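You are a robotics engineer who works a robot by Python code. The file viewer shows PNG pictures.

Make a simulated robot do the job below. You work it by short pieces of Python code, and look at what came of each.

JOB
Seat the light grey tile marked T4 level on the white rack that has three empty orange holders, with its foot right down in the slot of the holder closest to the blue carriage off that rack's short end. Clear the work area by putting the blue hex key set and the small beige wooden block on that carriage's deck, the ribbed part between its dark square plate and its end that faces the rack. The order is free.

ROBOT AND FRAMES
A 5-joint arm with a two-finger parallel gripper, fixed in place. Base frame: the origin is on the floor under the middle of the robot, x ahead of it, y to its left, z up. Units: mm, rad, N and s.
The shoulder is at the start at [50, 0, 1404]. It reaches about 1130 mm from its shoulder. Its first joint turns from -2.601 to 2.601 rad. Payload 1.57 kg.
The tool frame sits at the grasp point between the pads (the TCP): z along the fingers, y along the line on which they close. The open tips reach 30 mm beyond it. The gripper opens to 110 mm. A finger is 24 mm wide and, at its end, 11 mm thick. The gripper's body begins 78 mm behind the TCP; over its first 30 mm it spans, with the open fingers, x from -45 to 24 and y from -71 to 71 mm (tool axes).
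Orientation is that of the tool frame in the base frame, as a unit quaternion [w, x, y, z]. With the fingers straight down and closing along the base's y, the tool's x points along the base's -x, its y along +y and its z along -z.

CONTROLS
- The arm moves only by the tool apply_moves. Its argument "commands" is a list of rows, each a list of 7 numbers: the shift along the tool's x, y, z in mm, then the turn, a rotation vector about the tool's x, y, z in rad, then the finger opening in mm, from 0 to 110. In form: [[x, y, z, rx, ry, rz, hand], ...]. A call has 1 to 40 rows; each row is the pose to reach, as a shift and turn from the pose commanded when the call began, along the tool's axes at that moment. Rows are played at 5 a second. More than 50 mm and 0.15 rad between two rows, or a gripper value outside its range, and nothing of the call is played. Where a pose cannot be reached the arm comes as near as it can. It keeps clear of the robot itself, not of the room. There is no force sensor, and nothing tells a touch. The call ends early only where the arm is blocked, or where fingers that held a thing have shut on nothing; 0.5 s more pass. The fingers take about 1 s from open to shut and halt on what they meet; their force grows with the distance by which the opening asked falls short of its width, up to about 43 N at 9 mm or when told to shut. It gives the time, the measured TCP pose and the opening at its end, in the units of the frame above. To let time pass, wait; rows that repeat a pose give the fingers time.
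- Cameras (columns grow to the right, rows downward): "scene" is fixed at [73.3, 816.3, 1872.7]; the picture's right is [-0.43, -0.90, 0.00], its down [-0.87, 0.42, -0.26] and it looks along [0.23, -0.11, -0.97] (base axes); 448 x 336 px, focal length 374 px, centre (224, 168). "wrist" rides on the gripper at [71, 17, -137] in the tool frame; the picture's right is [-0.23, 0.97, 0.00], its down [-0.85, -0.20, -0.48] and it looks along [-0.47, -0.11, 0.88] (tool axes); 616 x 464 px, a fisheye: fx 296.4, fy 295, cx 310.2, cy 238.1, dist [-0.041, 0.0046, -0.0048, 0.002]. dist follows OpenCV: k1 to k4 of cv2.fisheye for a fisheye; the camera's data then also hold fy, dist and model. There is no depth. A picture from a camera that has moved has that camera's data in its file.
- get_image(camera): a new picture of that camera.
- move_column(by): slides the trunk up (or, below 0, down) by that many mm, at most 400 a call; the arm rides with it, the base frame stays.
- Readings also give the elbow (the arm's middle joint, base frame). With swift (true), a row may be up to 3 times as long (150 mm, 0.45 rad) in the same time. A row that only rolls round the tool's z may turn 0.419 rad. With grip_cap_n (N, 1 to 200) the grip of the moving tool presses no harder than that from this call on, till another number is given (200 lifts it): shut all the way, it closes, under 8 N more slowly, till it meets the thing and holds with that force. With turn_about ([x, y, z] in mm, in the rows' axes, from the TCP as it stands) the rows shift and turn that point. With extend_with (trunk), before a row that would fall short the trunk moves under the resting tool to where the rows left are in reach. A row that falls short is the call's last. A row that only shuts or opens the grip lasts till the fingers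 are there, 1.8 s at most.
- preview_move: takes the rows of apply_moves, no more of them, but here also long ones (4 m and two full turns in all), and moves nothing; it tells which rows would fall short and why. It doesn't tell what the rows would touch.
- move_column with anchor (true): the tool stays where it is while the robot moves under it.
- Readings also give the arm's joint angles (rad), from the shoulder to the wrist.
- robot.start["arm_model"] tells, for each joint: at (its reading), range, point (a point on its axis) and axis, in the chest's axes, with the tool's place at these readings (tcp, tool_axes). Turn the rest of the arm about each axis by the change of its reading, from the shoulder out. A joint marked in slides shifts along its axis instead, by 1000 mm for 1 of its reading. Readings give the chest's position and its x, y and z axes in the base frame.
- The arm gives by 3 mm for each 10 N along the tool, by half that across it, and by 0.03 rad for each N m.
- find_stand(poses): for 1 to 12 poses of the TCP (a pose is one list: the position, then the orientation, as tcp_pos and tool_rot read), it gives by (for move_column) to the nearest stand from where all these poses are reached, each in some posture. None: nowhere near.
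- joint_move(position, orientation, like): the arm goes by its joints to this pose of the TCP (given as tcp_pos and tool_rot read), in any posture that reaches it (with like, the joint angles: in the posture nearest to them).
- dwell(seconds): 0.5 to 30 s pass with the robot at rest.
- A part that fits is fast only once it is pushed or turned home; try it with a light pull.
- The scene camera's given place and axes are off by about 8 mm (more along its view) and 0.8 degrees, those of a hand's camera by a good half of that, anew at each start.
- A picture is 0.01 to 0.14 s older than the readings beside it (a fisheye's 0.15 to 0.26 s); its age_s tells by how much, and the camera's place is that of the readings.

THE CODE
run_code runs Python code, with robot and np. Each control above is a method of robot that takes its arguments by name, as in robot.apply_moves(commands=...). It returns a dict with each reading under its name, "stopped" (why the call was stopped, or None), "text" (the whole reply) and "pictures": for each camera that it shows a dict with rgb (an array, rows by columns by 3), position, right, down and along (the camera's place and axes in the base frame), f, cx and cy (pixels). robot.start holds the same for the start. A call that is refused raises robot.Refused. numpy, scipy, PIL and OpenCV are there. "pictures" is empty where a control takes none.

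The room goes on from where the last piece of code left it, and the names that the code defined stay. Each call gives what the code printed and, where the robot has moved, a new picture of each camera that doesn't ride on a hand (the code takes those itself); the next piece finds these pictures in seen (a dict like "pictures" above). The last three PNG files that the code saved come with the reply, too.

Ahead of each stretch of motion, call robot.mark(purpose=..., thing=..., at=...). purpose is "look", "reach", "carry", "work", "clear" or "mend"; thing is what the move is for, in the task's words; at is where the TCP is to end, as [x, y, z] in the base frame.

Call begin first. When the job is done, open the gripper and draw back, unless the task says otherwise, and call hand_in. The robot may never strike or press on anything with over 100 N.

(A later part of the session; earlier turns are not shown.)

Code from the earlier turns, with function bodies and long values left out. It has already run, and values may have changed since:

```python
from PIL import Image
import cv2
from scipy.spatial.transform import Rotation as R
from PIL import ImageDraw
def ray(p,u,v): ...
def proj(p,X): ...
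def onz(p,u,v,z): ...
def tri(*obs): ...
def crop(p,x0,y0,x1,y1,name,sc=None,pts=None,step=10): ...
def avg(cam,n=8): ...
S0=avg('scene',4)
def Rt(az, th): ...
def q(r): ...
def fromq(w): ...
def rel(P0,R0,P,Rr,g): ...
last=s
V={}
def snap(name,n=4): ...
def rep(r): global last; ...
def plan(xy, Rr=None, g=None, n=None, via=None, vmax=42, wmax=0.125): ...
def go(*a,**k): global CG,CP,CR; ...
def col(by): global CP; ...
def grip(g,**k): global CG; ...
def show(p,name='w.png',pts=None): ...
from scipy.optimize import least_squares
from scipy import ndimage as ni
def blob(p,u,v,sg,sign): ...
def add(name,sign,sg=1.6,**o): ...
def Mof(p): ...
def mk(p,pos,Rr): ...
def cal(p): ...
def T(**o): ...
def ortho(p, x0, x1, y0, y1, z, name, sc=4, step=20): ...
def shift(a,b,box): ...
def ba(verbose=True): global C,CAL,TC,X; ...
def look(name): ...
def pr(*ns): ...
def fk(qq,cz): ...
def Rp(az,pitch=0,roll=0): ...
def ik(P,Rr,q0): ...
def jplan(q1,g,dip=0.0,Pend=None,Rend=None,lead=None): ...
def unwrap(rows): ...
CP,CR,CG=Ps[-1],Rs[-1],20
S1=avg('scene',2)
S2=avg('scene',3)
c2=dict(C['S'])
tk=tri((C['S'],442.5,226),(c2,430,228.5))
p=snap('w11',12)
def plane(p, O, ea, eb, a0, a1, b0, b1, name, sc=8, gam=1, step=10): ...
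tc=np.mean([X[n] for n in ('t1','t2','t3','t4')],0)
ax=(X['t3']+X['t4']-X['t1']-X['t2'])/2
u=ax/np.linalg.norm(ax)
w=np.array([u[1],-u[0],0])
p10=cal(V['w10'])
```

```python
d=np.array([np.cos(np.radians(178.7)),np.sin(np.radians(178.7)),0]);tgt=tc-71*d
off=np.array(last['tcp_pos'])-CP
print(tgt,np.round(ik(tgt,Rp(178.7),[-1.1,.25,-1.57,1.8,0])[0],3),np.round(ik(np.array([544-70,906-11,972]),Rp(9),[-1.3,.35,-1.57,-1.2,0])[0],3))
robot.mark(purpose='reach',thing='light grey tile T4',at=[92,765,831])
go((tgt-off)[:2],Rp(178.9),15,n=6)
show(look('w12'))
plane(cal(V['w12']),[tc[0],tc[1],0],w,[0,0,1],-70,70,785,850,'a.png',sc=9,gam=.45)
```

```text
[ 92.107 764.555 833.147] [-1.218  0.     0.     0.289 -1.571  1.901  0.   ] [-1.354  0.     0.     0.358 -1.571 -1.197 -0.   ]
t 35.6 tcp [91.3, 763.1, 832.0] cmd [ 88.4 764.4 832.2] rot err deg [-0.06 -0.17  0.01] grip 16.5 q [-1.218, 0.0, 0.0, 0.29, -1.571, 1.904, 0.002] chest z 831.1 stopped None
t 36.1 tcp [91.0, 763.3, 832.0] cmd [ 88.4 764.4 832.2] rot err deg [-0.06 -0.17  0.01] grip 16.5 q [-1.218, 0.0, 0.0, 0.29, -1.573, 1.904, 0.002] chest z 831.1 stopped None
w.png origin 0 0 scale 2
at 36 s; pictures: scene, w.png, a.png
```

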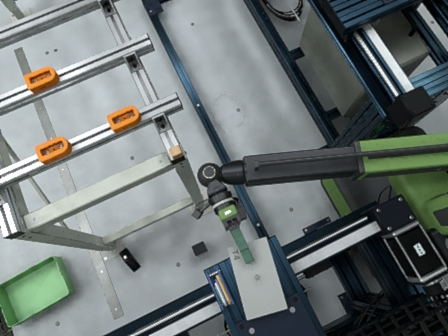

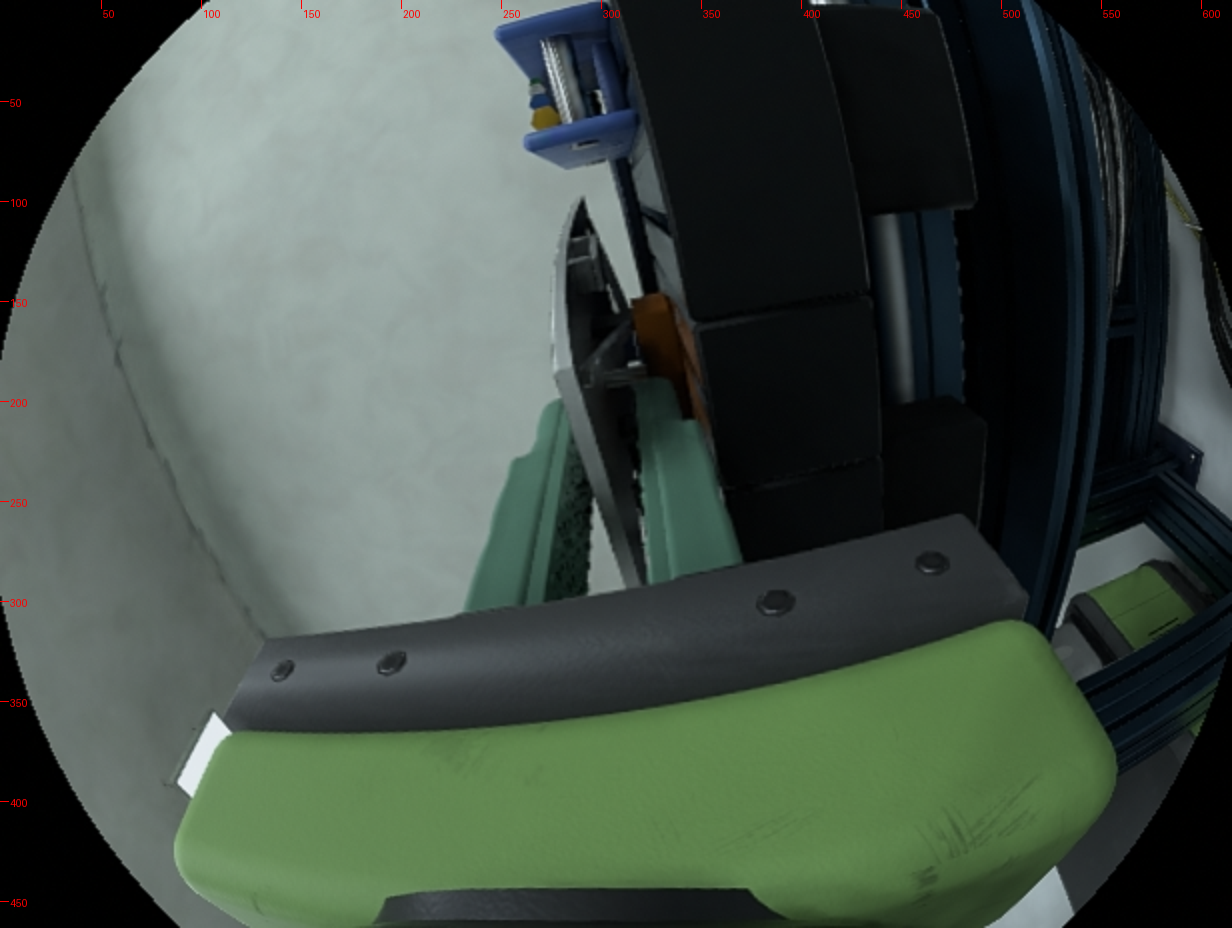

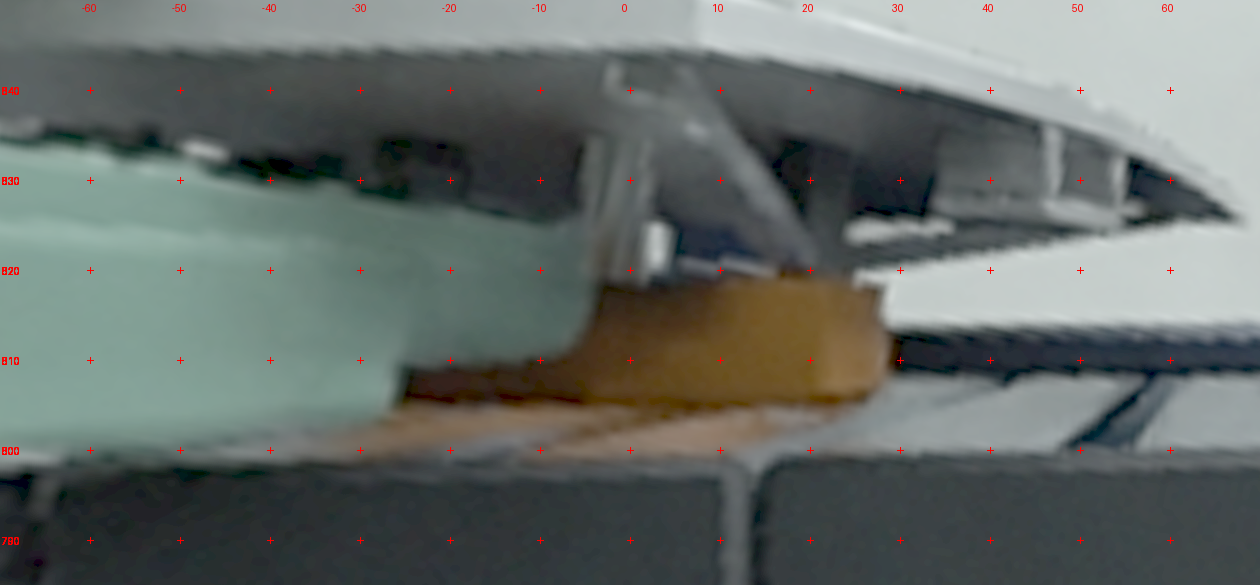

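```python
grip(0,grip_cap_n=200)
show(look('w13'))
plane(cal(V['w13']),[tc[0],tc[1],0],w,[0,0,1],-70,70,785,850,'a.png',sc=9,gam=.45)
```

```text
t 36.6 tcp [90.0, 763.9, 837.3] cmd [ 88.4 764.4 832.2] rot err deg [ 0.18  1.2  -0.1 ] grip 4.1 q [-1.22, 0.0, 0.0, 0.288, -1.548, 1.901, 0.005] chest z 831.2 stopped None
t 37.1 tcp [90.0, 763.9, 837.3] cmd [ 88.4 764.4 832.2] rot err deg [ 0.18  1.2  -0.1 ] grip 3.8 q [-1.22, 0.0, 0.0, 0.288, -1.548, 1.901, 0.005] chest z 831.2 stopped None
w.png origin 0 0 scale 2
at 37 s; pictures: scene, w.png, a.png
```

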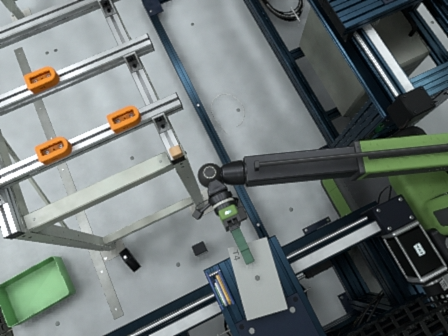

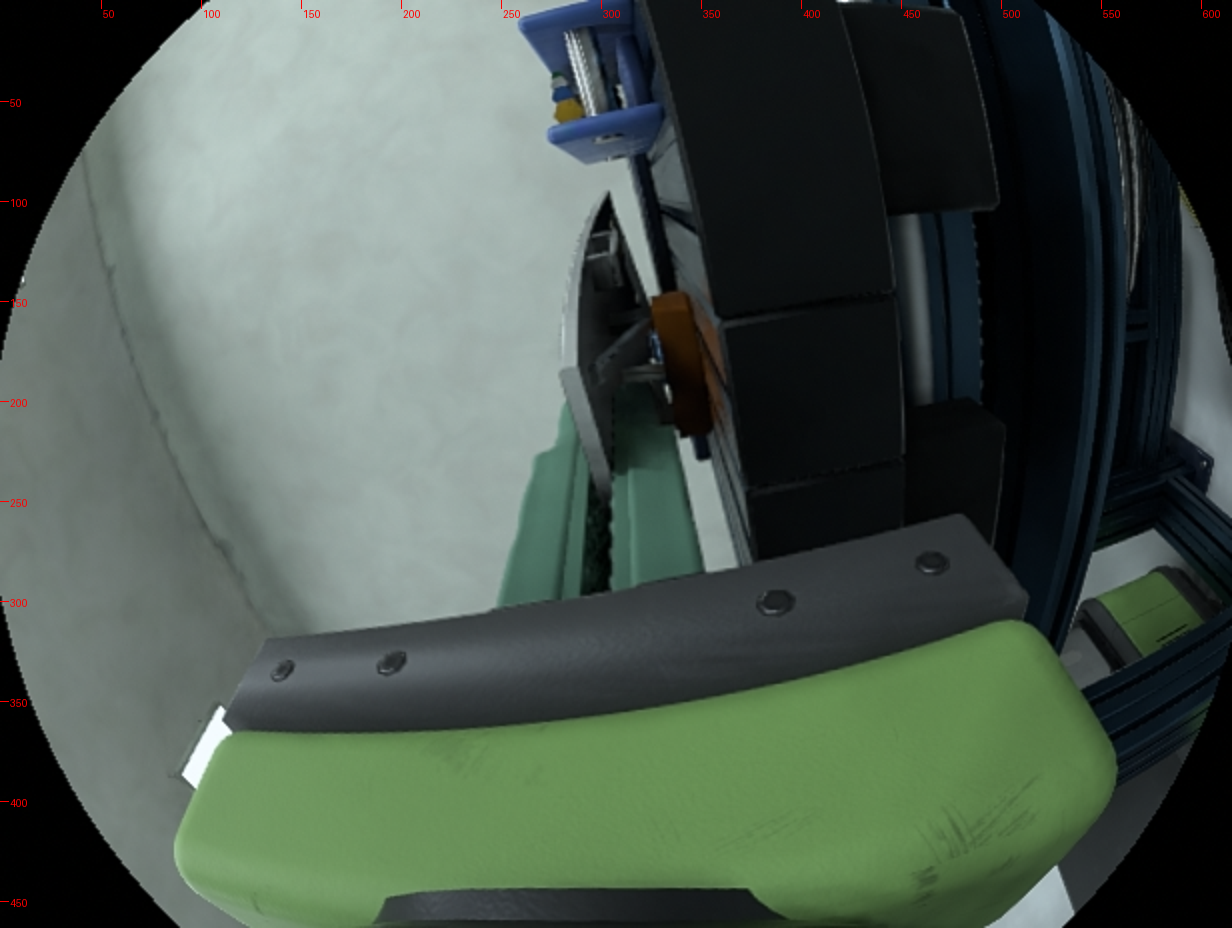

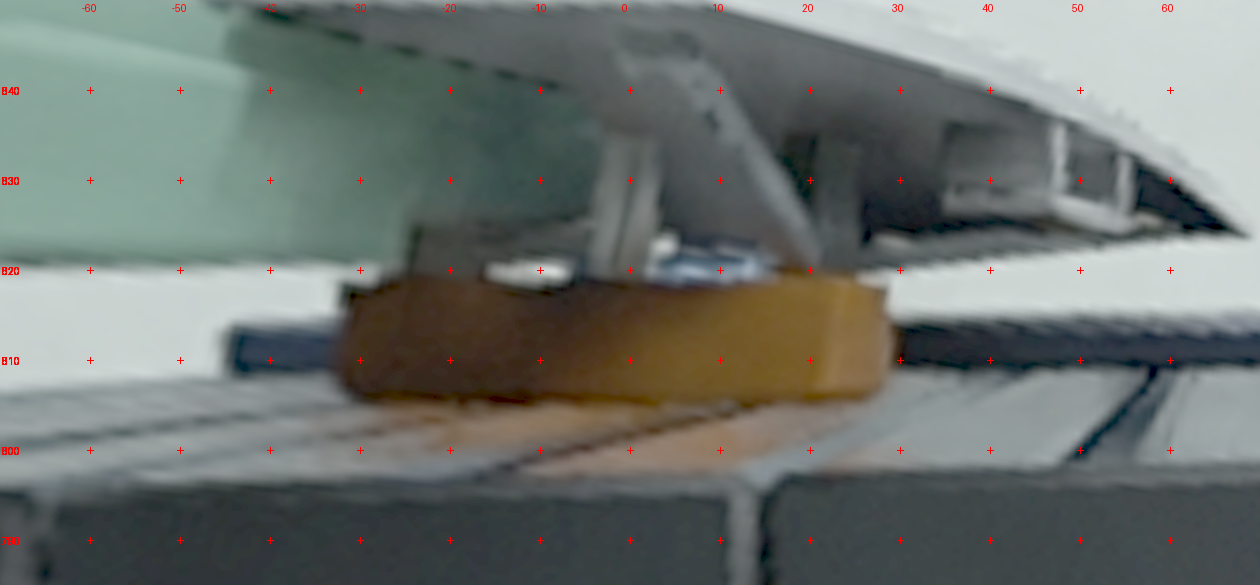

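```python
robot.mark(purpose='carry',thing='light grey tile T4',at=[91,764,1010])
col(35)
show(look('w14'))
ims=[]
for k in ('w12','w13','w14'):
    crop((255*(V[k]['rgb']/255.)**.5),255,80,375,310,'a.png',sc=4);ims.append(np.array(Image.open('a.png')))
Image.fromarray(np.hstack(ims)).save('a.png')
```

```text
t 38.1 tcp [91.8, 764.5, 865.7] cmd [ 88.4 764.4 867.2] rot err deg [-0.17 -0.28 -0.1 ] grip 3.8 q [-1.218, 0.0, 0.0, 0.29, -1.576, 1.904, 0.0] chest z 867.0 stopped None
t 38.6 tcp [91.6, 763.5, 865.2] cmd [ 88.4 764.4 867.2] rot err deg [ 0.11 -0.12 -0.05] grip 3.8 q [-1.218, 0.0, 0.0, 0.29, -1.573, 1.904, -0.002] chest z 866.7 stopped None
w.png origin 0 0 scale 2
a.png origin 255 80 scale 4
a.png origin 255 80 scale 4
a.png origin 255 80 scale 4
at 39 s; pictures: scene, w.png, a.png
```

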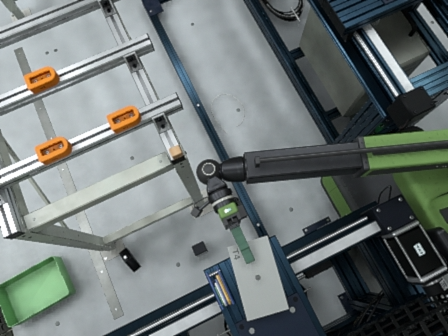

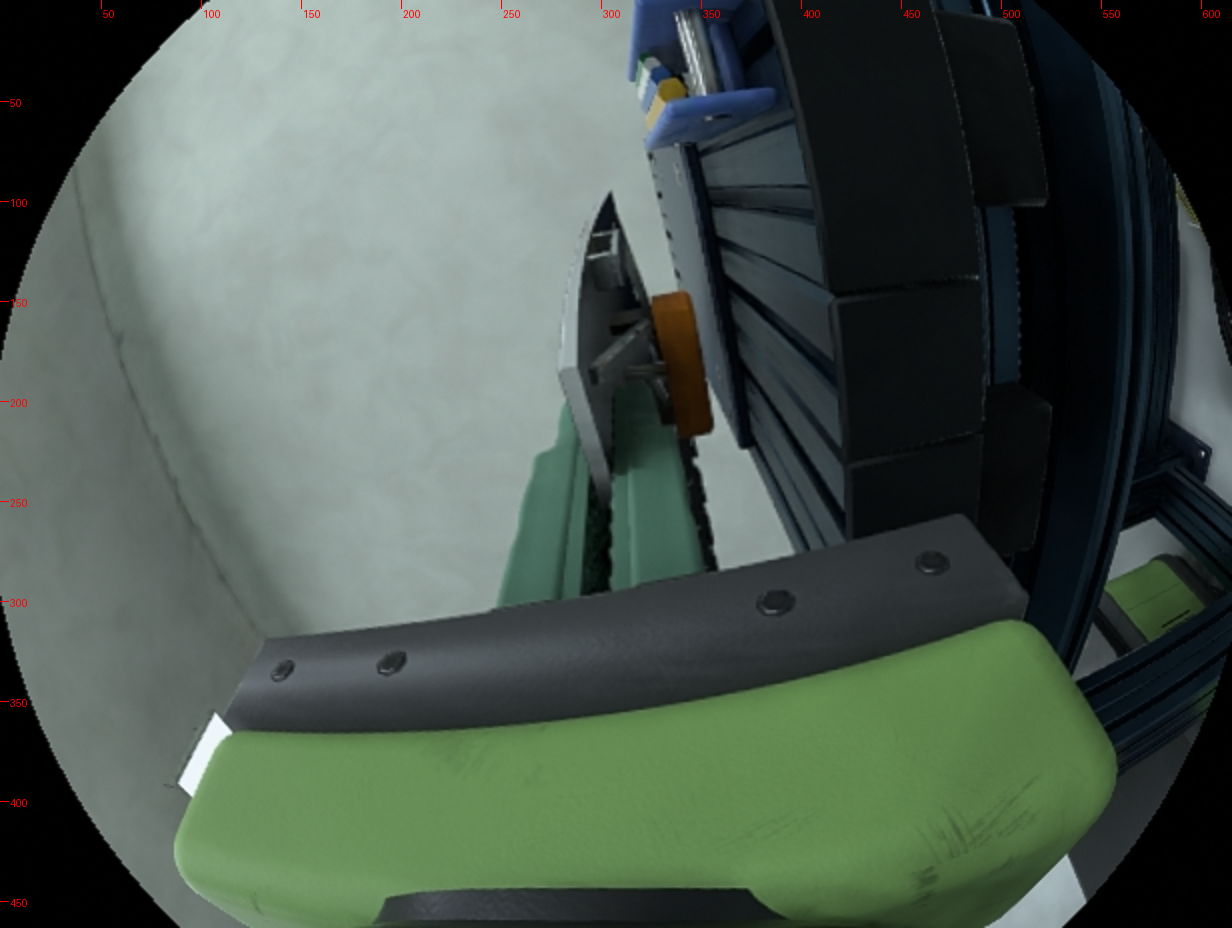

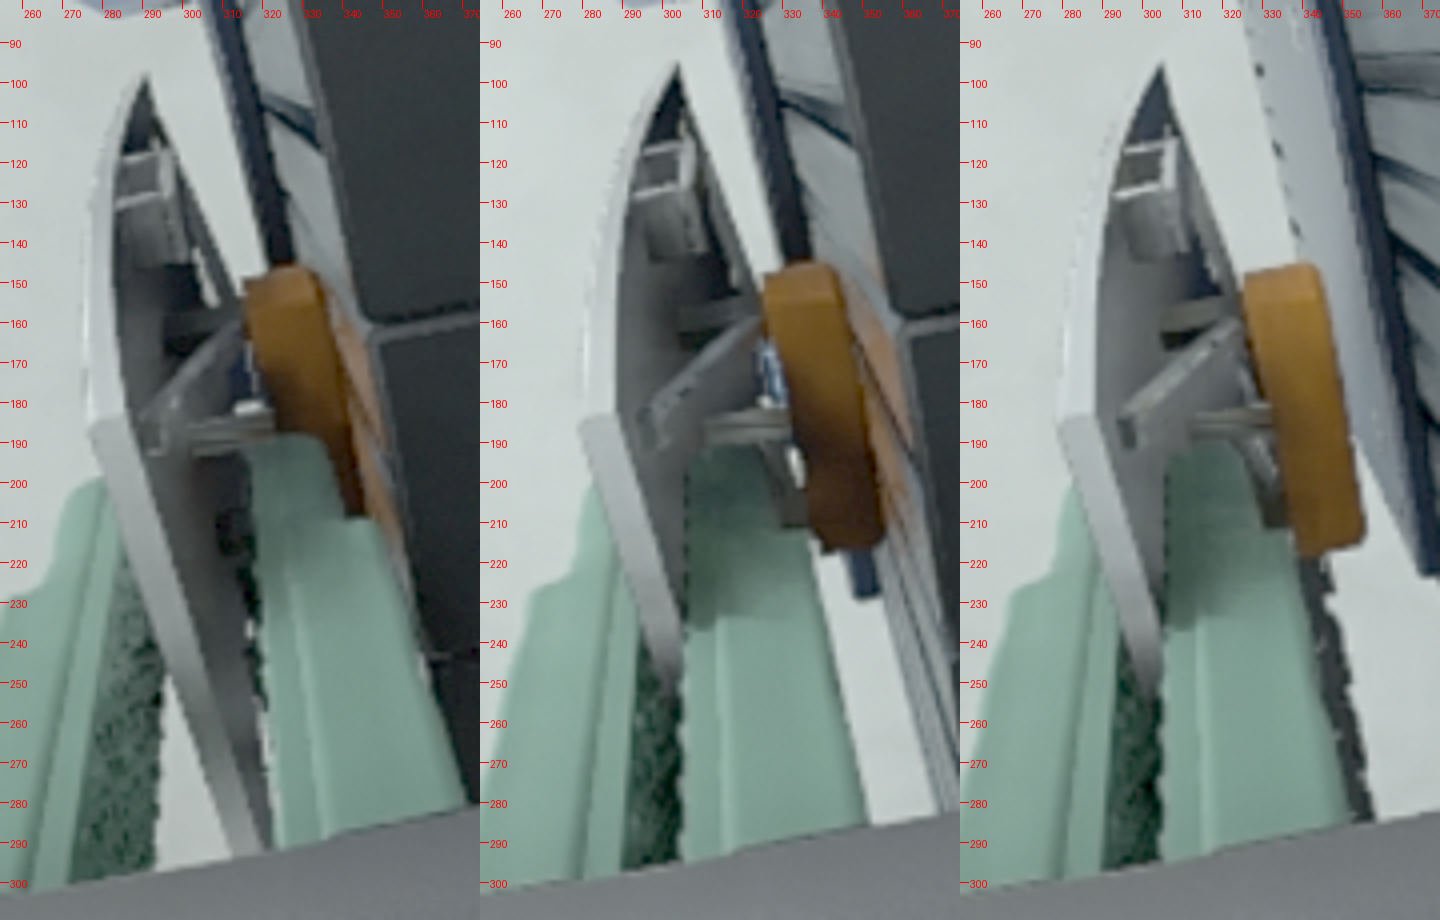

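```python
snap('w14',12);S3=avg('scene',8)
def G(k,g=.6): return 255*(V[k]['rgb']/255.)**g
crop(G('w12'),265,88,365,228,'a.png',sc=8);crop(G('w14'),265,88,365,228,'b.png',sc=8);crop(S3,195,200,305,336,'c.png')
```

```text
a.png origin 265 88 scale 8
b.png origin 265 88 scale 8
c.png origin 195 200 scale 7
at 39 s; pictures: a.png, b.png, c.png
```

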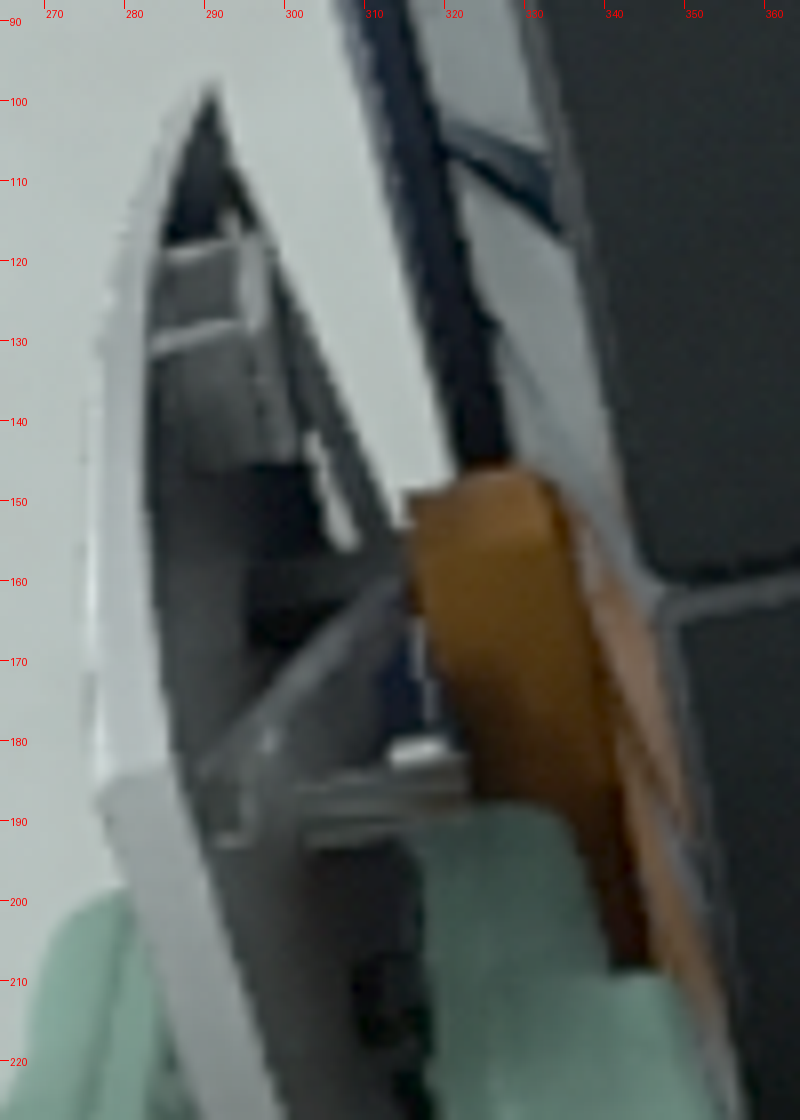

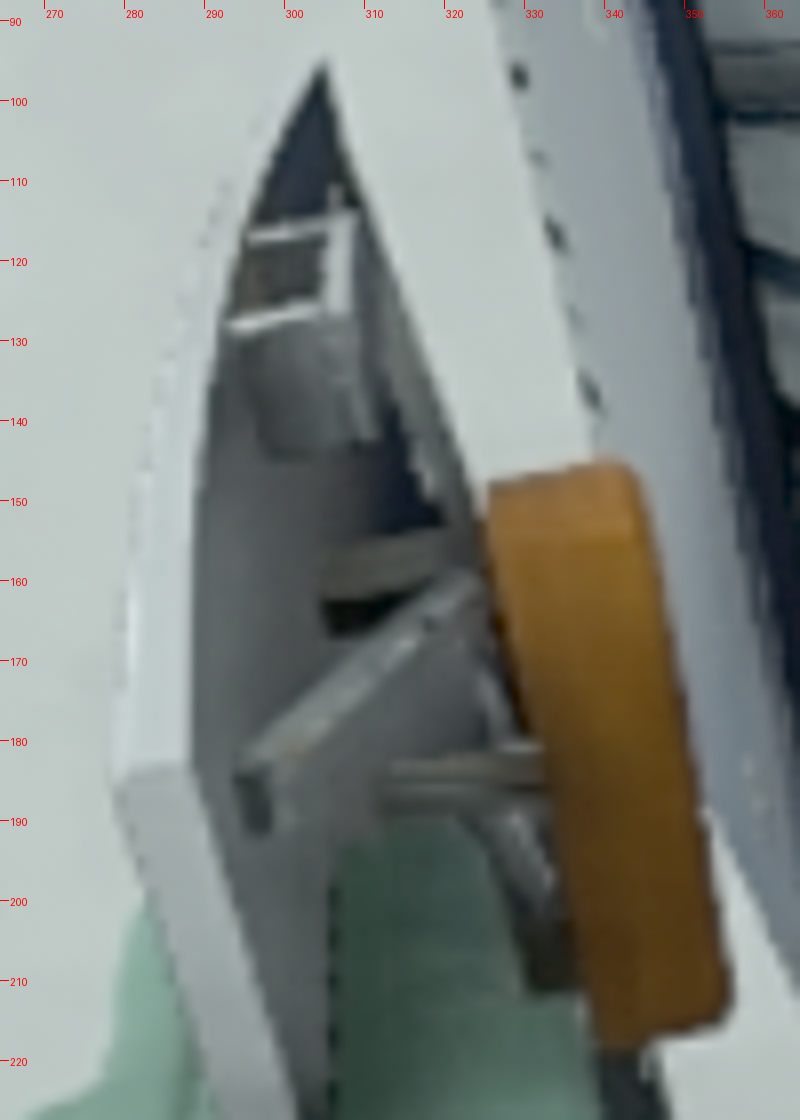

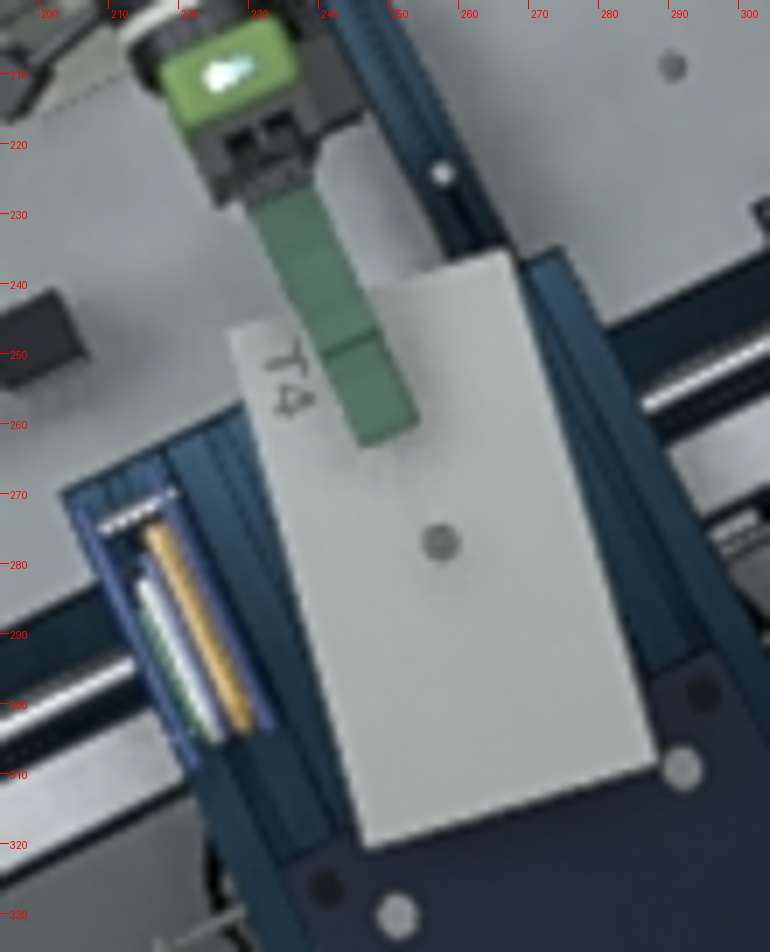

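```python
def edgepts(p,uv,rad=2.5,ch=None):
    # uv: points along a curve; snap each to the strongest edge across it
    img=p['rgb'].astype(float);img=img if ch is None else (img@np.array(ch,float))[...,None]
    uv=np.array(uv,float);t=np.gradient(uv,axis=0);t/=np.linalg.norm(t,axis=1)[:,None];n=np.c_[-t[:,1],t[:,0]];ss=np.arange(-rad-1,rad+1.01,.1);out=[]
    for a,nn,tt in zip(uv,n,t):
        pr_=np.mean([[ni.map_coordinates(img[...,c],[a[1]+ss*nn[1]+k*tt[1],a[0]+ss*nn[0]+k*tt[0]],order=1) for c in range(img.shape[2])] for k in (-1,0,1)],0)
        g=np.linalg.norm(ni.gaussian_filter1d(pr_,6,axis=1,order=1,mode='nearest'),axis=0);g[np.abs(ss)>rad]=0;out.append(a+nn*ss[g.argmax()])
    return np.array(out)
def seg(a,b,n=12): return np.linspace(np.array(a,float),np.array(b,float),n)
def poly(*pts,n=14):
    pts=np.array(pts,float);t=np.r_[0,np.cumsum(np.linalg.norm(np.diff(pts,axis=0),axis=1))];tt=np.linspace(0,t[-1],n);k=min(2,len(pts)-1)
    return np.c_[np.polyval(np.polyfit(t,pts[:,0],k),tt),np.polyval(np.polyfit(t,pts[:,1],k),tt)]
E={'w14':{'lb':poly((302,100),(291,135),(288.4,178)),'nb':poly((289.5,187),(301,225)),'nt':poly((284.5,203),(292,232),n=8),'nv':poly((281.5,184),(286,183),n=3),'fb':poly((345,152),(355.5,209)),'ft':poly((327,158),(338,212)),'fr':poly((328,147),(338,145.2),n=5),'fl':poly((341,218.2),(351,216),n=5)},
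'w12':{'lb':poly((289,102),(282.5,140),(285,178)),'nb':poly((287,187),(300,228),(314,270)),'nt':poly((281,203),(290,228),(307,282)),'nv':poly((279,185.3),(284,183.6),n=3),'ft':poly((317.5,160),(322.5,185),n=6),'fr':poly((317,148.6),(327,146.2),n=5)},
'w11':{'nb':poly((290,130),(302.5,175),(320,238)),'nt':poly((286,135),(302.5,198),(320,258)),'fr':poly((315,135.6),(323,133.7),n=4),'ft':poly((316,147),(321.5,175),n=6)}}
EP={k:{n:edgepts(V[k],c,2) for n,c in e.items()} for k,e in E.items()}
PT={'w14':[((1,1,1),(305,94.3))],'w12':[((1,1,1),(291,96.5))],'w11':[((1,1,1),(297.8,108.5)),((-1,-1,0),(321.5,264.5)),((1,-1,1),(288,121.5))]}
def rays(p,uv): return np.array([ray(p,*a)[1] for a in uv])
RY={k:{n:rays(TC,c) for n,c in e.items()} for k,e in EP.items()}
def tres(k,P,Rr,m):
    hw,hu,th,fl,ft,z1,z2,cr=m;o=Rr.inv().apply(TC['position']-P);out=[]
    ln={'lb':([hw,0,-th],[0,1,0],0),'nb':([0,-hu,-th],[1,0,0],0),'nt':([0,-hu,0],[1,0,0],0),'nv':([hw,-hu,0],[0,0,1],0),'fb':([0,-ft+1.5,z2],[1,0,0],0),'ft':([0,-ft,z1],[1,0,0],0),'fr':([fl-cr,ft-cr,0],[0,0,1],cr),'fl':([-fl+cr,-ft+cr,0],[0,0,1],-cr)}
    for n,D in RY[k].items():
        a,dv,rr=ln[n];D=Rr.inv().apply(D);nn=np.cross(np.array(a)-o,dv);dist=np.linalg.norm(nn);out.append((np.arcsin(D@nn/dist)-rr/dist)*296/(.25*np.sqrt(len(D)/2)))
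    for (sw,su,sz),uv in PT[k]: out.append((proj(TC,P+Rr.apply([sw*hw,su*hu,-sz*th]))-uv)/.6)
    return np.concatenate(out)
RA=R.from_matrix(np.c_[w,u,[0,0,1]])
def intool(k,P,Rr): return V[k]['rot'].inv().apply(P-V[k]['tcp']),V[k]['rot'].inv()*Rr
I={k:intool(k,tc,RA) for k in ('w11','w12')};I['w14']=I['w12']
m0=np.array([54.7,95.2,4.4,28,8.5,-15,-29,3]);ms=np.array([.4,.4,.5,2,.6,2,1,1])
def un(x): return {k:(I[k][0]+x[6*i:6*i+3],I[k][1]*R.from_rotvec(x[6*i+3:6*i+6])) for i,k in enumerate(I)},m0+x[18:]
def f(x):
    po,m=un(x);return np.concatenate([tres(k,*po[k],m) for k in I]+[x[18:]/ms,x[:18]/np.array(([1]*3+[.004]*3)*2+[3,10,3,.1,.1,.02])])
so=least_squares(f,np.zeros(26),loss='soft_l1');po,mm=un(so.x);sd=np.sqrt(np.diag(np.linalg.inv(so.jac.T@so.jac)))
print('model',mm,sd[18:])
for i,k in enumerate(I): print(k,po[k][0],so.x[6*i:6*i+3],np.degrees(so.x[6*i+3:6*i+6]),'sd',sd[6*i:6*i+3],np.degrees(sd[6*i+3:6*i+6]),'rms',np.sqrt(np.mean(tres(k,*po[k],mm)**2)))
crop(G('w14'),265,88,365,238,'b.png',sc=7,pts=np.vstack(list(EP['w14'].values())))
def scenefit(img,P,Rr,skip=None):
    c=dict(C['S']);c['rgb']=img['rgb'];x=np.zeros(5)
    for it in range(3):
        P1=P+[x[0],x[1],0];R1=R.from_rotvec([0,0,x[2]])*Rr;obs=[]
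        for j,(a,b) in enumerate([([55,-88,0],[55,88,0]),([-55,-88,0],[-55,88,0]),([-48,95,0],[48,95,0]),([-48,-95,0],[-8,-95,0])]):
            for uv in edgepts(c,proj(c,P1+R1.apply(seg(a,b,24))),1.6):
                o,d=ray(c,*uv);nn=Rr.apply([0,0,1]);obs.append((j,o+d*((P-o)@nn)/(d@nn)))
        def g(x):
            Q=(R.from_rotvec([0,0,x[2]])*Rr).inv().apply(np.array([b for a,b in obs])-P-[x[0],x[1],0]);J=np.array([a for a,b in obs])
            return np.choose(J,[Q[:,0]-55-x[3],Q[:,0]+55+x[3],Q[:,1]-95-x[4],Q[:,1]+95+x[4]])
        x=least_squares(g,x,loss='cauchy',f_scale=.5).x
    R1=R.from_rotvec([0,0,x[2]])*Rr;a=R1.apply([0,1,0]);return P+[x[0],x[1],0],round(np.degrees(np.arctan2(a[1],a[0])),2),x[3:]
TP,TR=po['w14']
def tile(p):
    Rr=p['rot']*TR;P=p['tcp']+p['rot'].apply(TP);a=Rr.apply([0,1,0]);b=Rr.apply([1,0,0]);print('tile top',P,'foot',P+Rr.apply([0,0,mm[6]]),'az %.2f pitch %.2f roll %.2f'%tuple(np.degrees([np.arctan2(a[1],a[0]),a[2],b[2]])));return P,Rr
print('deck',tc,scenefit(S0,tc,RA));print('held',scenefit(S3,*tile(V['w14'])))
```

```text
model [ 54.901  95.201   3.814  27.033   8.352 -16.336 -30.371   3.332] [0.287 0.378 0.103 0.426 0.592 0.349 0.427 0.992]
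w11 [ -1.581  -3.578 146.849] [ 0.183 -1.255  0.14 ] [ 0.482 -0.005 -0.046] sd [0.382 0.42  0.862] [0.253 0.148 0.172] rms 0.8263207344110768
w12 [ 0.776 -4.121 69.109] [-0.761 -2.762 -0.804] [ 1.42  -0.263 -0.208] sd [0.381 0.397 1.305] [0.226 0.207 0.154] rms 2.1923881257476605
w14 [ 1.007  3.114 65.299] [-0.531  4.473 -4.614] [-2.001 -0.4    0.323] sd [0.608 0.367 1.899] [0.232 0.299 0.166] rms 2.0869624270426157
b.png origin 265 88 scale 7
deck [ 21.125 766.166 833.147] (array([ 20.427, 766.278, 833.147]), np.float64(169.7), array([0.74 , 0.804]))
tile top [ 26.341 765.819 861.959] foot [ 27.393 765.932 831.606] az 169.99 pitch -1.92 roll 0.55
held (array([ 21.401, 765.934, 861.959]), np.float64(169.71), array([0.712, 0.499]))
at 39 s; pictures: b.png
```

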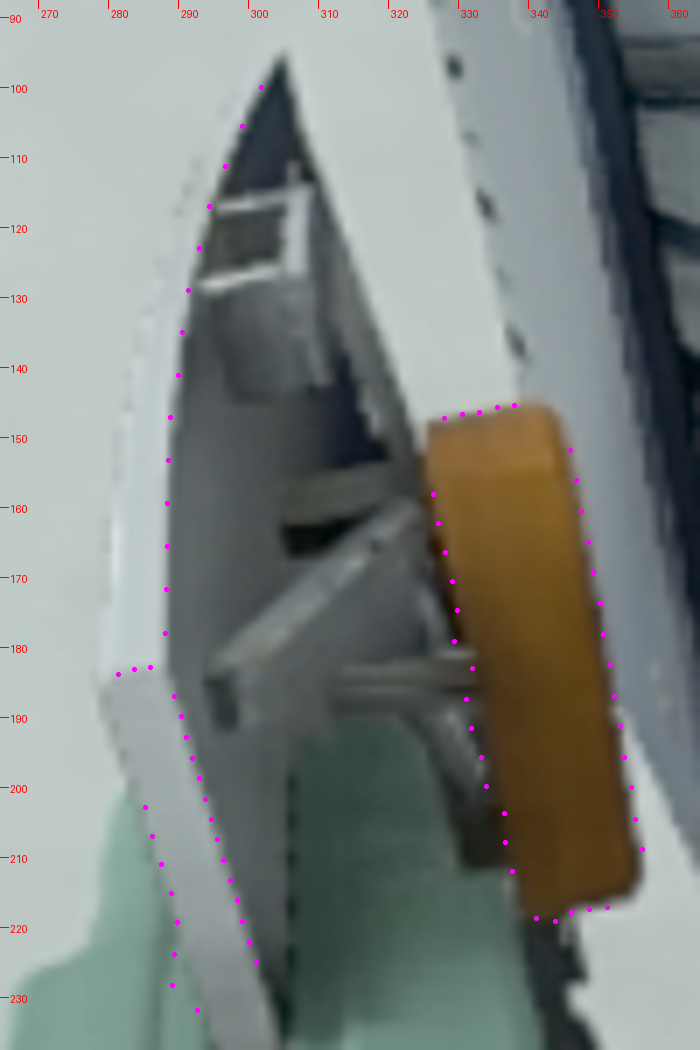

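```python
for k in ('w12','w14'): RY[k]['nt']=RY[k]['nt'][:3] if k=='w14' else RY[k]['nt'][-5:]
def tres(k,P,Rr,m):
    hw,hu,th,fl,ft,z1,z2,cr,sag=m;o=Rr.inv().apply(TC['position']-P);out=[]
    ln={'nb':([0,-hu,-th],[1,0,0],0),'nt':([0,-hu,0],[1,0,0],0),'nv':([hw,-hu,0],[0,0,1],0),'fb':([0,-ft+1.5,z2],[1,0,0],0),'ft':([0,-ft,z1],[1,0,0],0),'fr':([fl-cr,ft-cr,0],[0,0,1],cr),'fl':([-fl+cr,-ft+cr,0],[0,0,1],-cr)}
    for n,D in RY[k].items():
        D=Rr.inv().apply(D)
        if n=='lb':
            t=(hw-o[0])/D[:,0];Q=o+D*t[:,None];out.append((Q[:,2]+th-sag*(1-(Q[:,1]/hu)**2))/t*296/.4);continue
        a,dv,rr=ln[n];nn=np.cross(np.array(a)-o,dv);dist=np.linalg.norm(nn);out.append((np.arcsin(D@nn/dist)-rr/dist)*296/(.25*np.sqrt(len(D)/2)))
    for (sw,su,sz),uv in PT[k]: out.append((proj(TC,P+Rr.apply([sw*hw,su*hu,-sz*th]))-uv)/.6)
    return np.concatenate(out)
m0=np.array([55,95.2,4.4,28,8.5,-15,-29,3,4]);ms=np.array([.4,.4,.5,2,.6,2,1,1,3])
def f(x):
    po,m=un(x);return np.concatenate([tres(k,*po[k],m) for k in I]+[x[18:]/ms,x[:18]/np.array(([1]*3+[.004]*3)*2+[1.5,10,1,.1,.1,.005])])
so=least_squares(f,np.zeros(27),loss='soft_l1');po,mm=un(so.x);sd=np.sqrt(np.diag(np.linalg.inv(so.jac.T@so.jac)))
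print('model',mm,sd[18:])
for i,k in enumerate(I): print(k,po[k][0],so.x[6*i:6*i+3],np.degrees(so.x[6*i+3:6*i+6]),'sd',sd[6*i:6*i+3],np.degrees(sd[6*i+3:6*i+6]),'rms',np.sqrt(np.mean(tres(k,*po[k],mm)**2)))
TP,TR=po['w14'];print('held',scenefit(S3,*tile(V['w14'])))
ims=[ortho(C[k],515,575,860,955,957,'a.png',7,10) for k in ('w1','w2','w4','w3g')];Image.fromarray(np.vstack([np.hstack(ims[:2]),np.hstack(ims[2:])])).save('a.png')
ims=[ortho(C[k],515,575,860,955,944,'b.png',7,10) for k in ('w1','w2','w4','w3g')];Image.fromarray(np.vstack([np.hstack(ims[:2]),np.hstack(ims[2:])])).save('b.png')
pr('hs1','hs2','hc','h2c')
```

```text
model [ 54.646  95.095   3.834  27.444   8.577 -14.861 -29.057   2.831   4.438] [0.251 0.378 0.104 0.414 0.56  0.218 0.294 0.919 0.161]
w11 [ -1.783  -2.32  146.221] [-0.019  0.002 -0.489] [-0.204 -0.047  0.082] sd [0.369 0.262 0.937] [0.159 0.148 0.173] rms 0.7107351441611284
w12 [ 0.223 -2.096 70.179] [-1.314 -0.737  0.266] [-0.006  0.172  0.019] sd [0.296 0.227 0.921] [0.097 0.159 0.123] rms 0.7730167815993151
w14 [-0.3    5.001 70.647] [-1.838  6.36   0.735] [-3.791  0.131  0.241] sd [0.372 0.247 1.028] [0.112 0.249 0.135] rms 0.717415003566533
tile top [ 20.971 764.623 860.059] foot [ 22.822 764.305 831.063] az 169.91 pitch -3.70 roll 0.02
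held (array([ 20.989, 765.915, 860.059]), np.float64(169.82), array([0.76 , 0.842]))
hs1 [543.2 924.7 944.4] {'S': 0.5, 'w1': 0.2, 'w2': 0.0, 'w4': 0.1, 'w3g': 0.1}
hs2 [542.9 886.5 944.6] {'S': 0.3, 'w1': 0.1, 'w2': 0.1, 'w4': 0.1, 'w3g': 0.1}
hc [543.3 905.7 944.6] {'S': 0.4, 'w1': 0.1, 'w2': 0.0, 'w4': 0.1}
h2c [ 543.2 1107.5  944.3] {'w1': 0.0, 'w2': 0.0}
at 39 s; pictures: a.png, b.png
```

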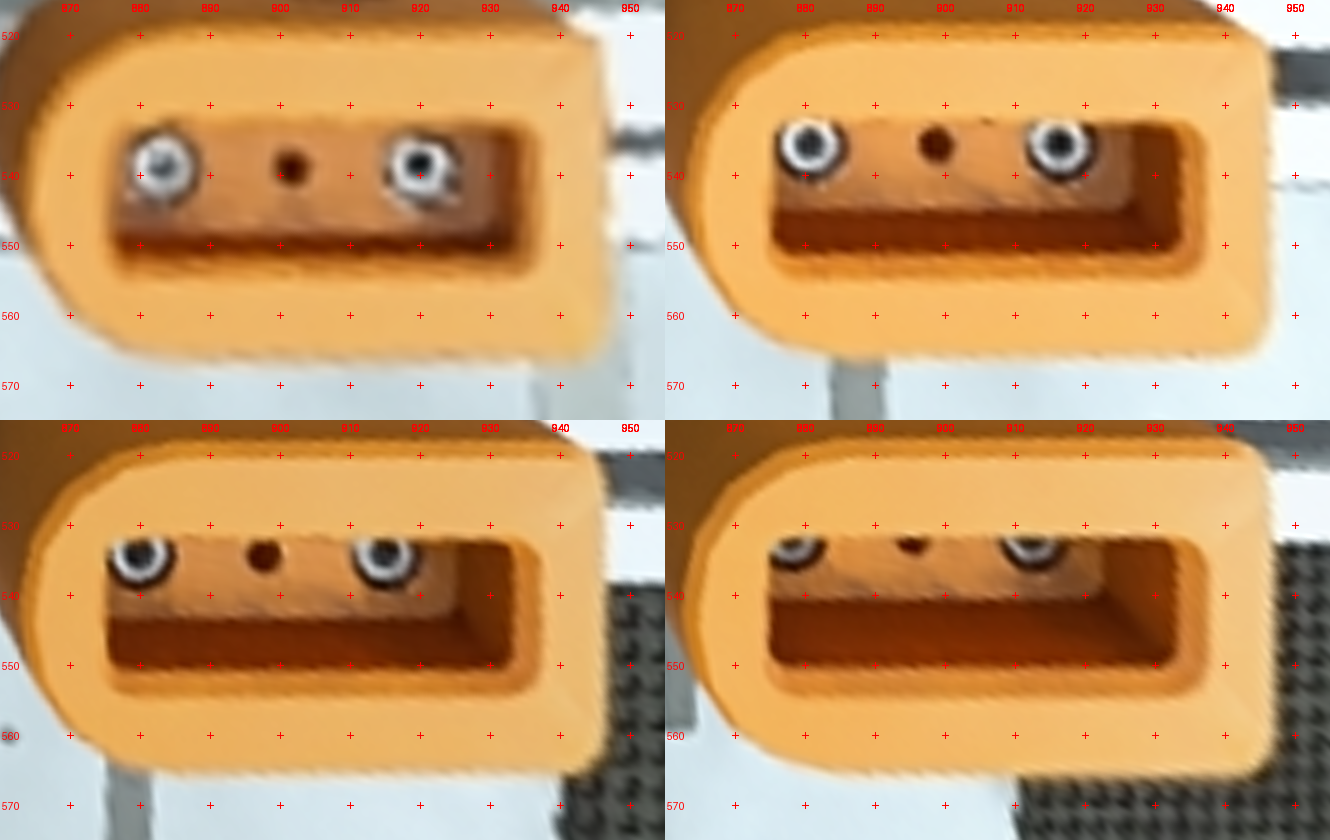

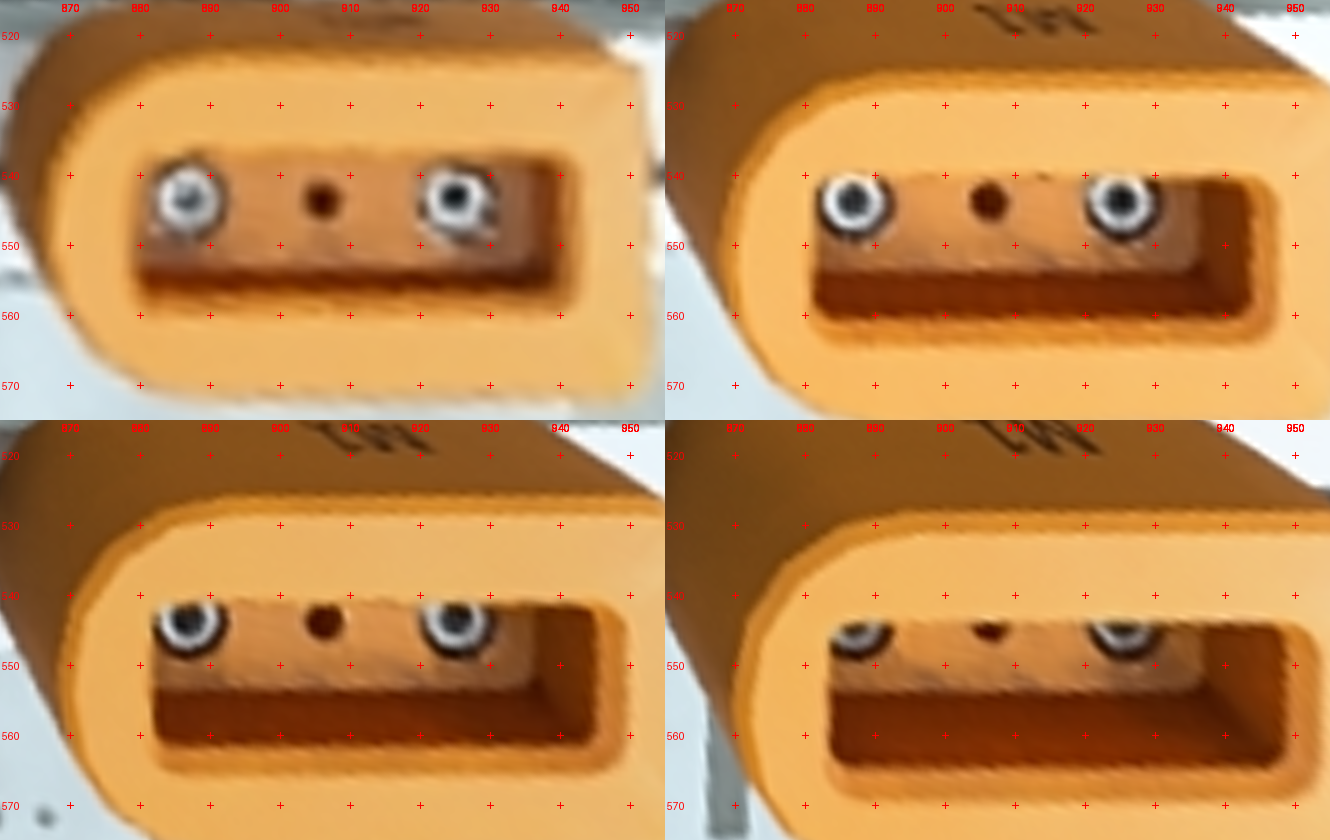

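```python
HC=np.array([543.3,906.0,944.3])
RB=R.from_matrix(np.c_[[0,-1,0],[1,0,0],[0,0,1]]);Rg=RB*TR.inv();Pg=HC+[0,0,-mm[6]]-Rg.apply(TP);print(Pg)
qg,cz=ik(Pg-[2,0,0],Rg,[-1.35,.35,-1.57,-1.2,0]);print(np.round(qg,3),cz)
robot.mark(purpose='carry',thing='light grey tile T4',at=[float(v) for v in Pg.round()])
col(138)
rows,Ps,Rs=jplan(qg,0,dip=0.15);rows=unwrap(rows)
print(np.round(Ps+Rs.apply(TP+TR.apply([0,0,-29])))[::2].tolist())
t=robot.preview_move(commands=rows)['text'];print(len(rows),t)
if t=='every row is in reach':
    r=robot.apply_moves(commands=rows);CP,CR=Ps[-1],Rs[-1];rep(r)
    show(look('w15'));S4=avg('scene',6);crop(S4,50,40,230,220,'a.png');tile(V['w15'])
```

```text
[473.379 894.735 973.976]
[-1.357  0.     0.     0.358 -1.637 -1.201  0.012] 959.10759567415
t 40.7 tcp [90.9, 764.4, 1004.1] cmd [  88.4  764.4 1005.2] rot err deg [ 0.11 -0.12 -0.05] grip 3.8 q [-1.218, 0.0, 0.0, 0.29, -1.573, 1.904, -0.002] chest z 1003.7 stopped None
[[16.0, 774.0, 971.0], [11.0, 819.0, 969.0], [29.0, 868.0, 967.0], [69.0, 911.0, 966.0], [129.0, 944.0, 966.0], [202.0, 968.0, 967.0], [283.0, 980.0, 970.0], [363.0, 980.0, 974.0], [435.0, 970.0, 978.0], [493.0, 950.0, 983.0], [531.0, 923.0, 988.0], [541.0, 906.0, 990.0]]
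23 every row is in reach
t 46.0 tcp [474.3, 894.5, 1018.3] cmd [ 471.4  894.7 1020. ] rot err deg [0.14 0.28 0.14] grip 3.8 q [-1.353, 0.0, 0.0, 0.358, -1.632, -1.196, 0.012] chest z 1005.8 stopped None
t 46.5 tcp [474.5, 894.8, 1018.5] cmd [ 471.4  894.7 1020. ] rot err deg [-0.27  0.31  0.06] grip 3.8 q [-1.353, 0.0, 0.0, 0.358, -1.634, -1.196, 0.009] chest z 1005.8 stopped None
w.png origin 0 0 scale 2
a.png origin 50 40 scale 5
tile top [ 544.404  906.139 1017.455] foot [544.248 906.004 988.399] az 0.06 pitch -0.31 roll 0.27
at 46 s; pictures: scene, w.png, a.png
```

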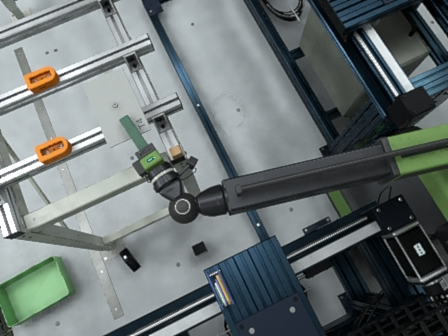

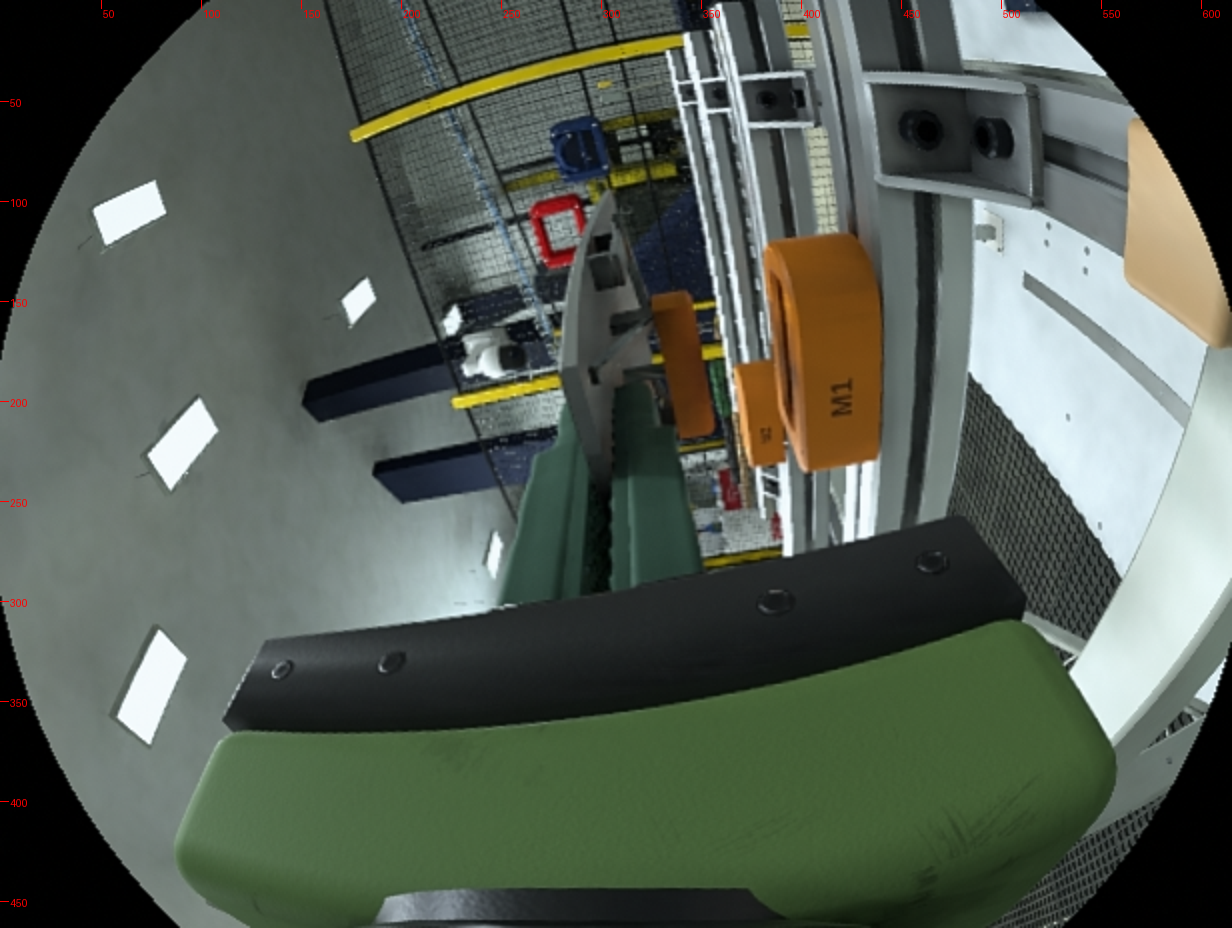

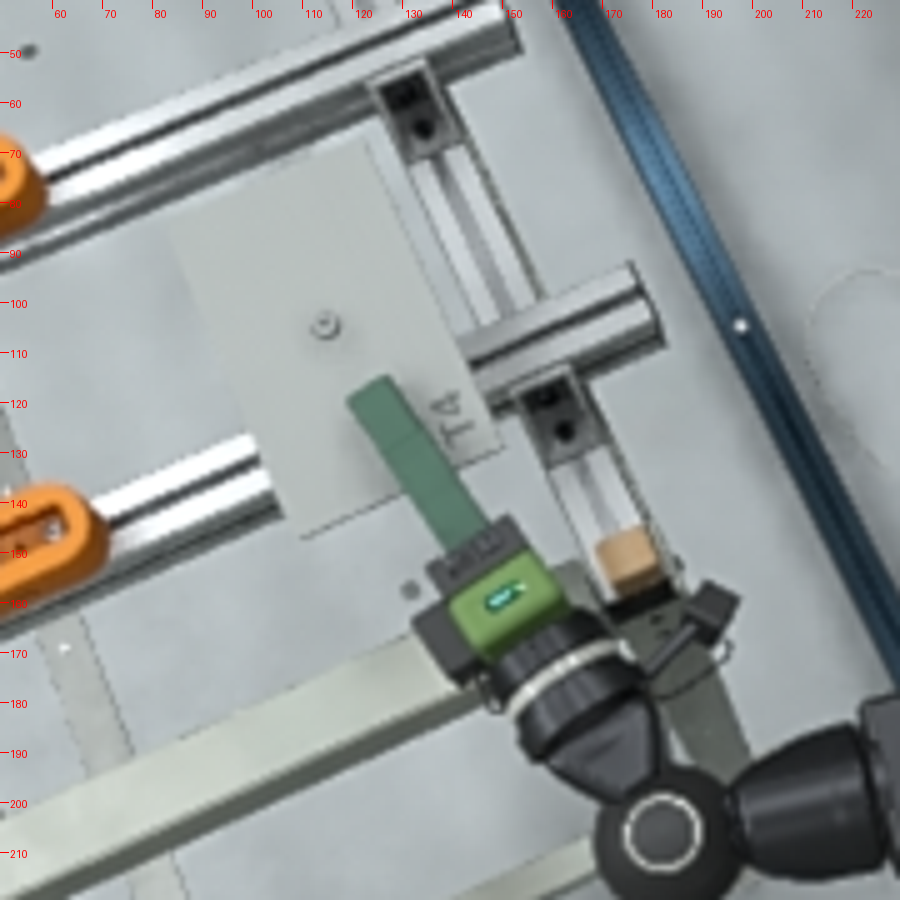

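```python
p=cal(V['w15']);P,Rr=tile(V['w15'])
print('slip',shift(V['w14'],V['w15'],(285,110,325,200)))
def rr(hx,hy,z,c=HC): return np.vstack([seg([c[0]+a*hx,c[1]+b*hy,z],[c[0]+a2*hx,c[1]+b2*hy,z],8) for a,b,a2,b2 in [(-1,-1,-1,1),(-1,1,1,1),(1,1,1,-1),(1,-1,-1,-1)]])
crop(p,310,100,450,245,'a.png',pts=proj(p,rr(11.5,31.5,956)))
plane(p,[HC[0],0,0],[0,1,0],[0,0,1],850,965,920,1025,'b.png',sc=9,gam=.7)
c4=dict(C['S']);c4['rgb']=S4['rgb']
print('screw from scene',onz(c4,114.6,104.3,P[2]+10.5))
ortho(c4,430,660,830,980,P[2]+3,'c.png',5,10)
print('br',proj(p,X['br']))
```

```text
tile top [ 544.404  906.139 1017.455] foot [544.248 906.004 988.399] az 0.06 pitch -0.31 roll 0.27
slip [-0.   -1.39]
a.png origin 310 100 scale 6
screw from scene [ 544.366  906.416 1027.955]
br [496.524  67.504]
at 46 s; pictures: a.png, b.png, c.png
```

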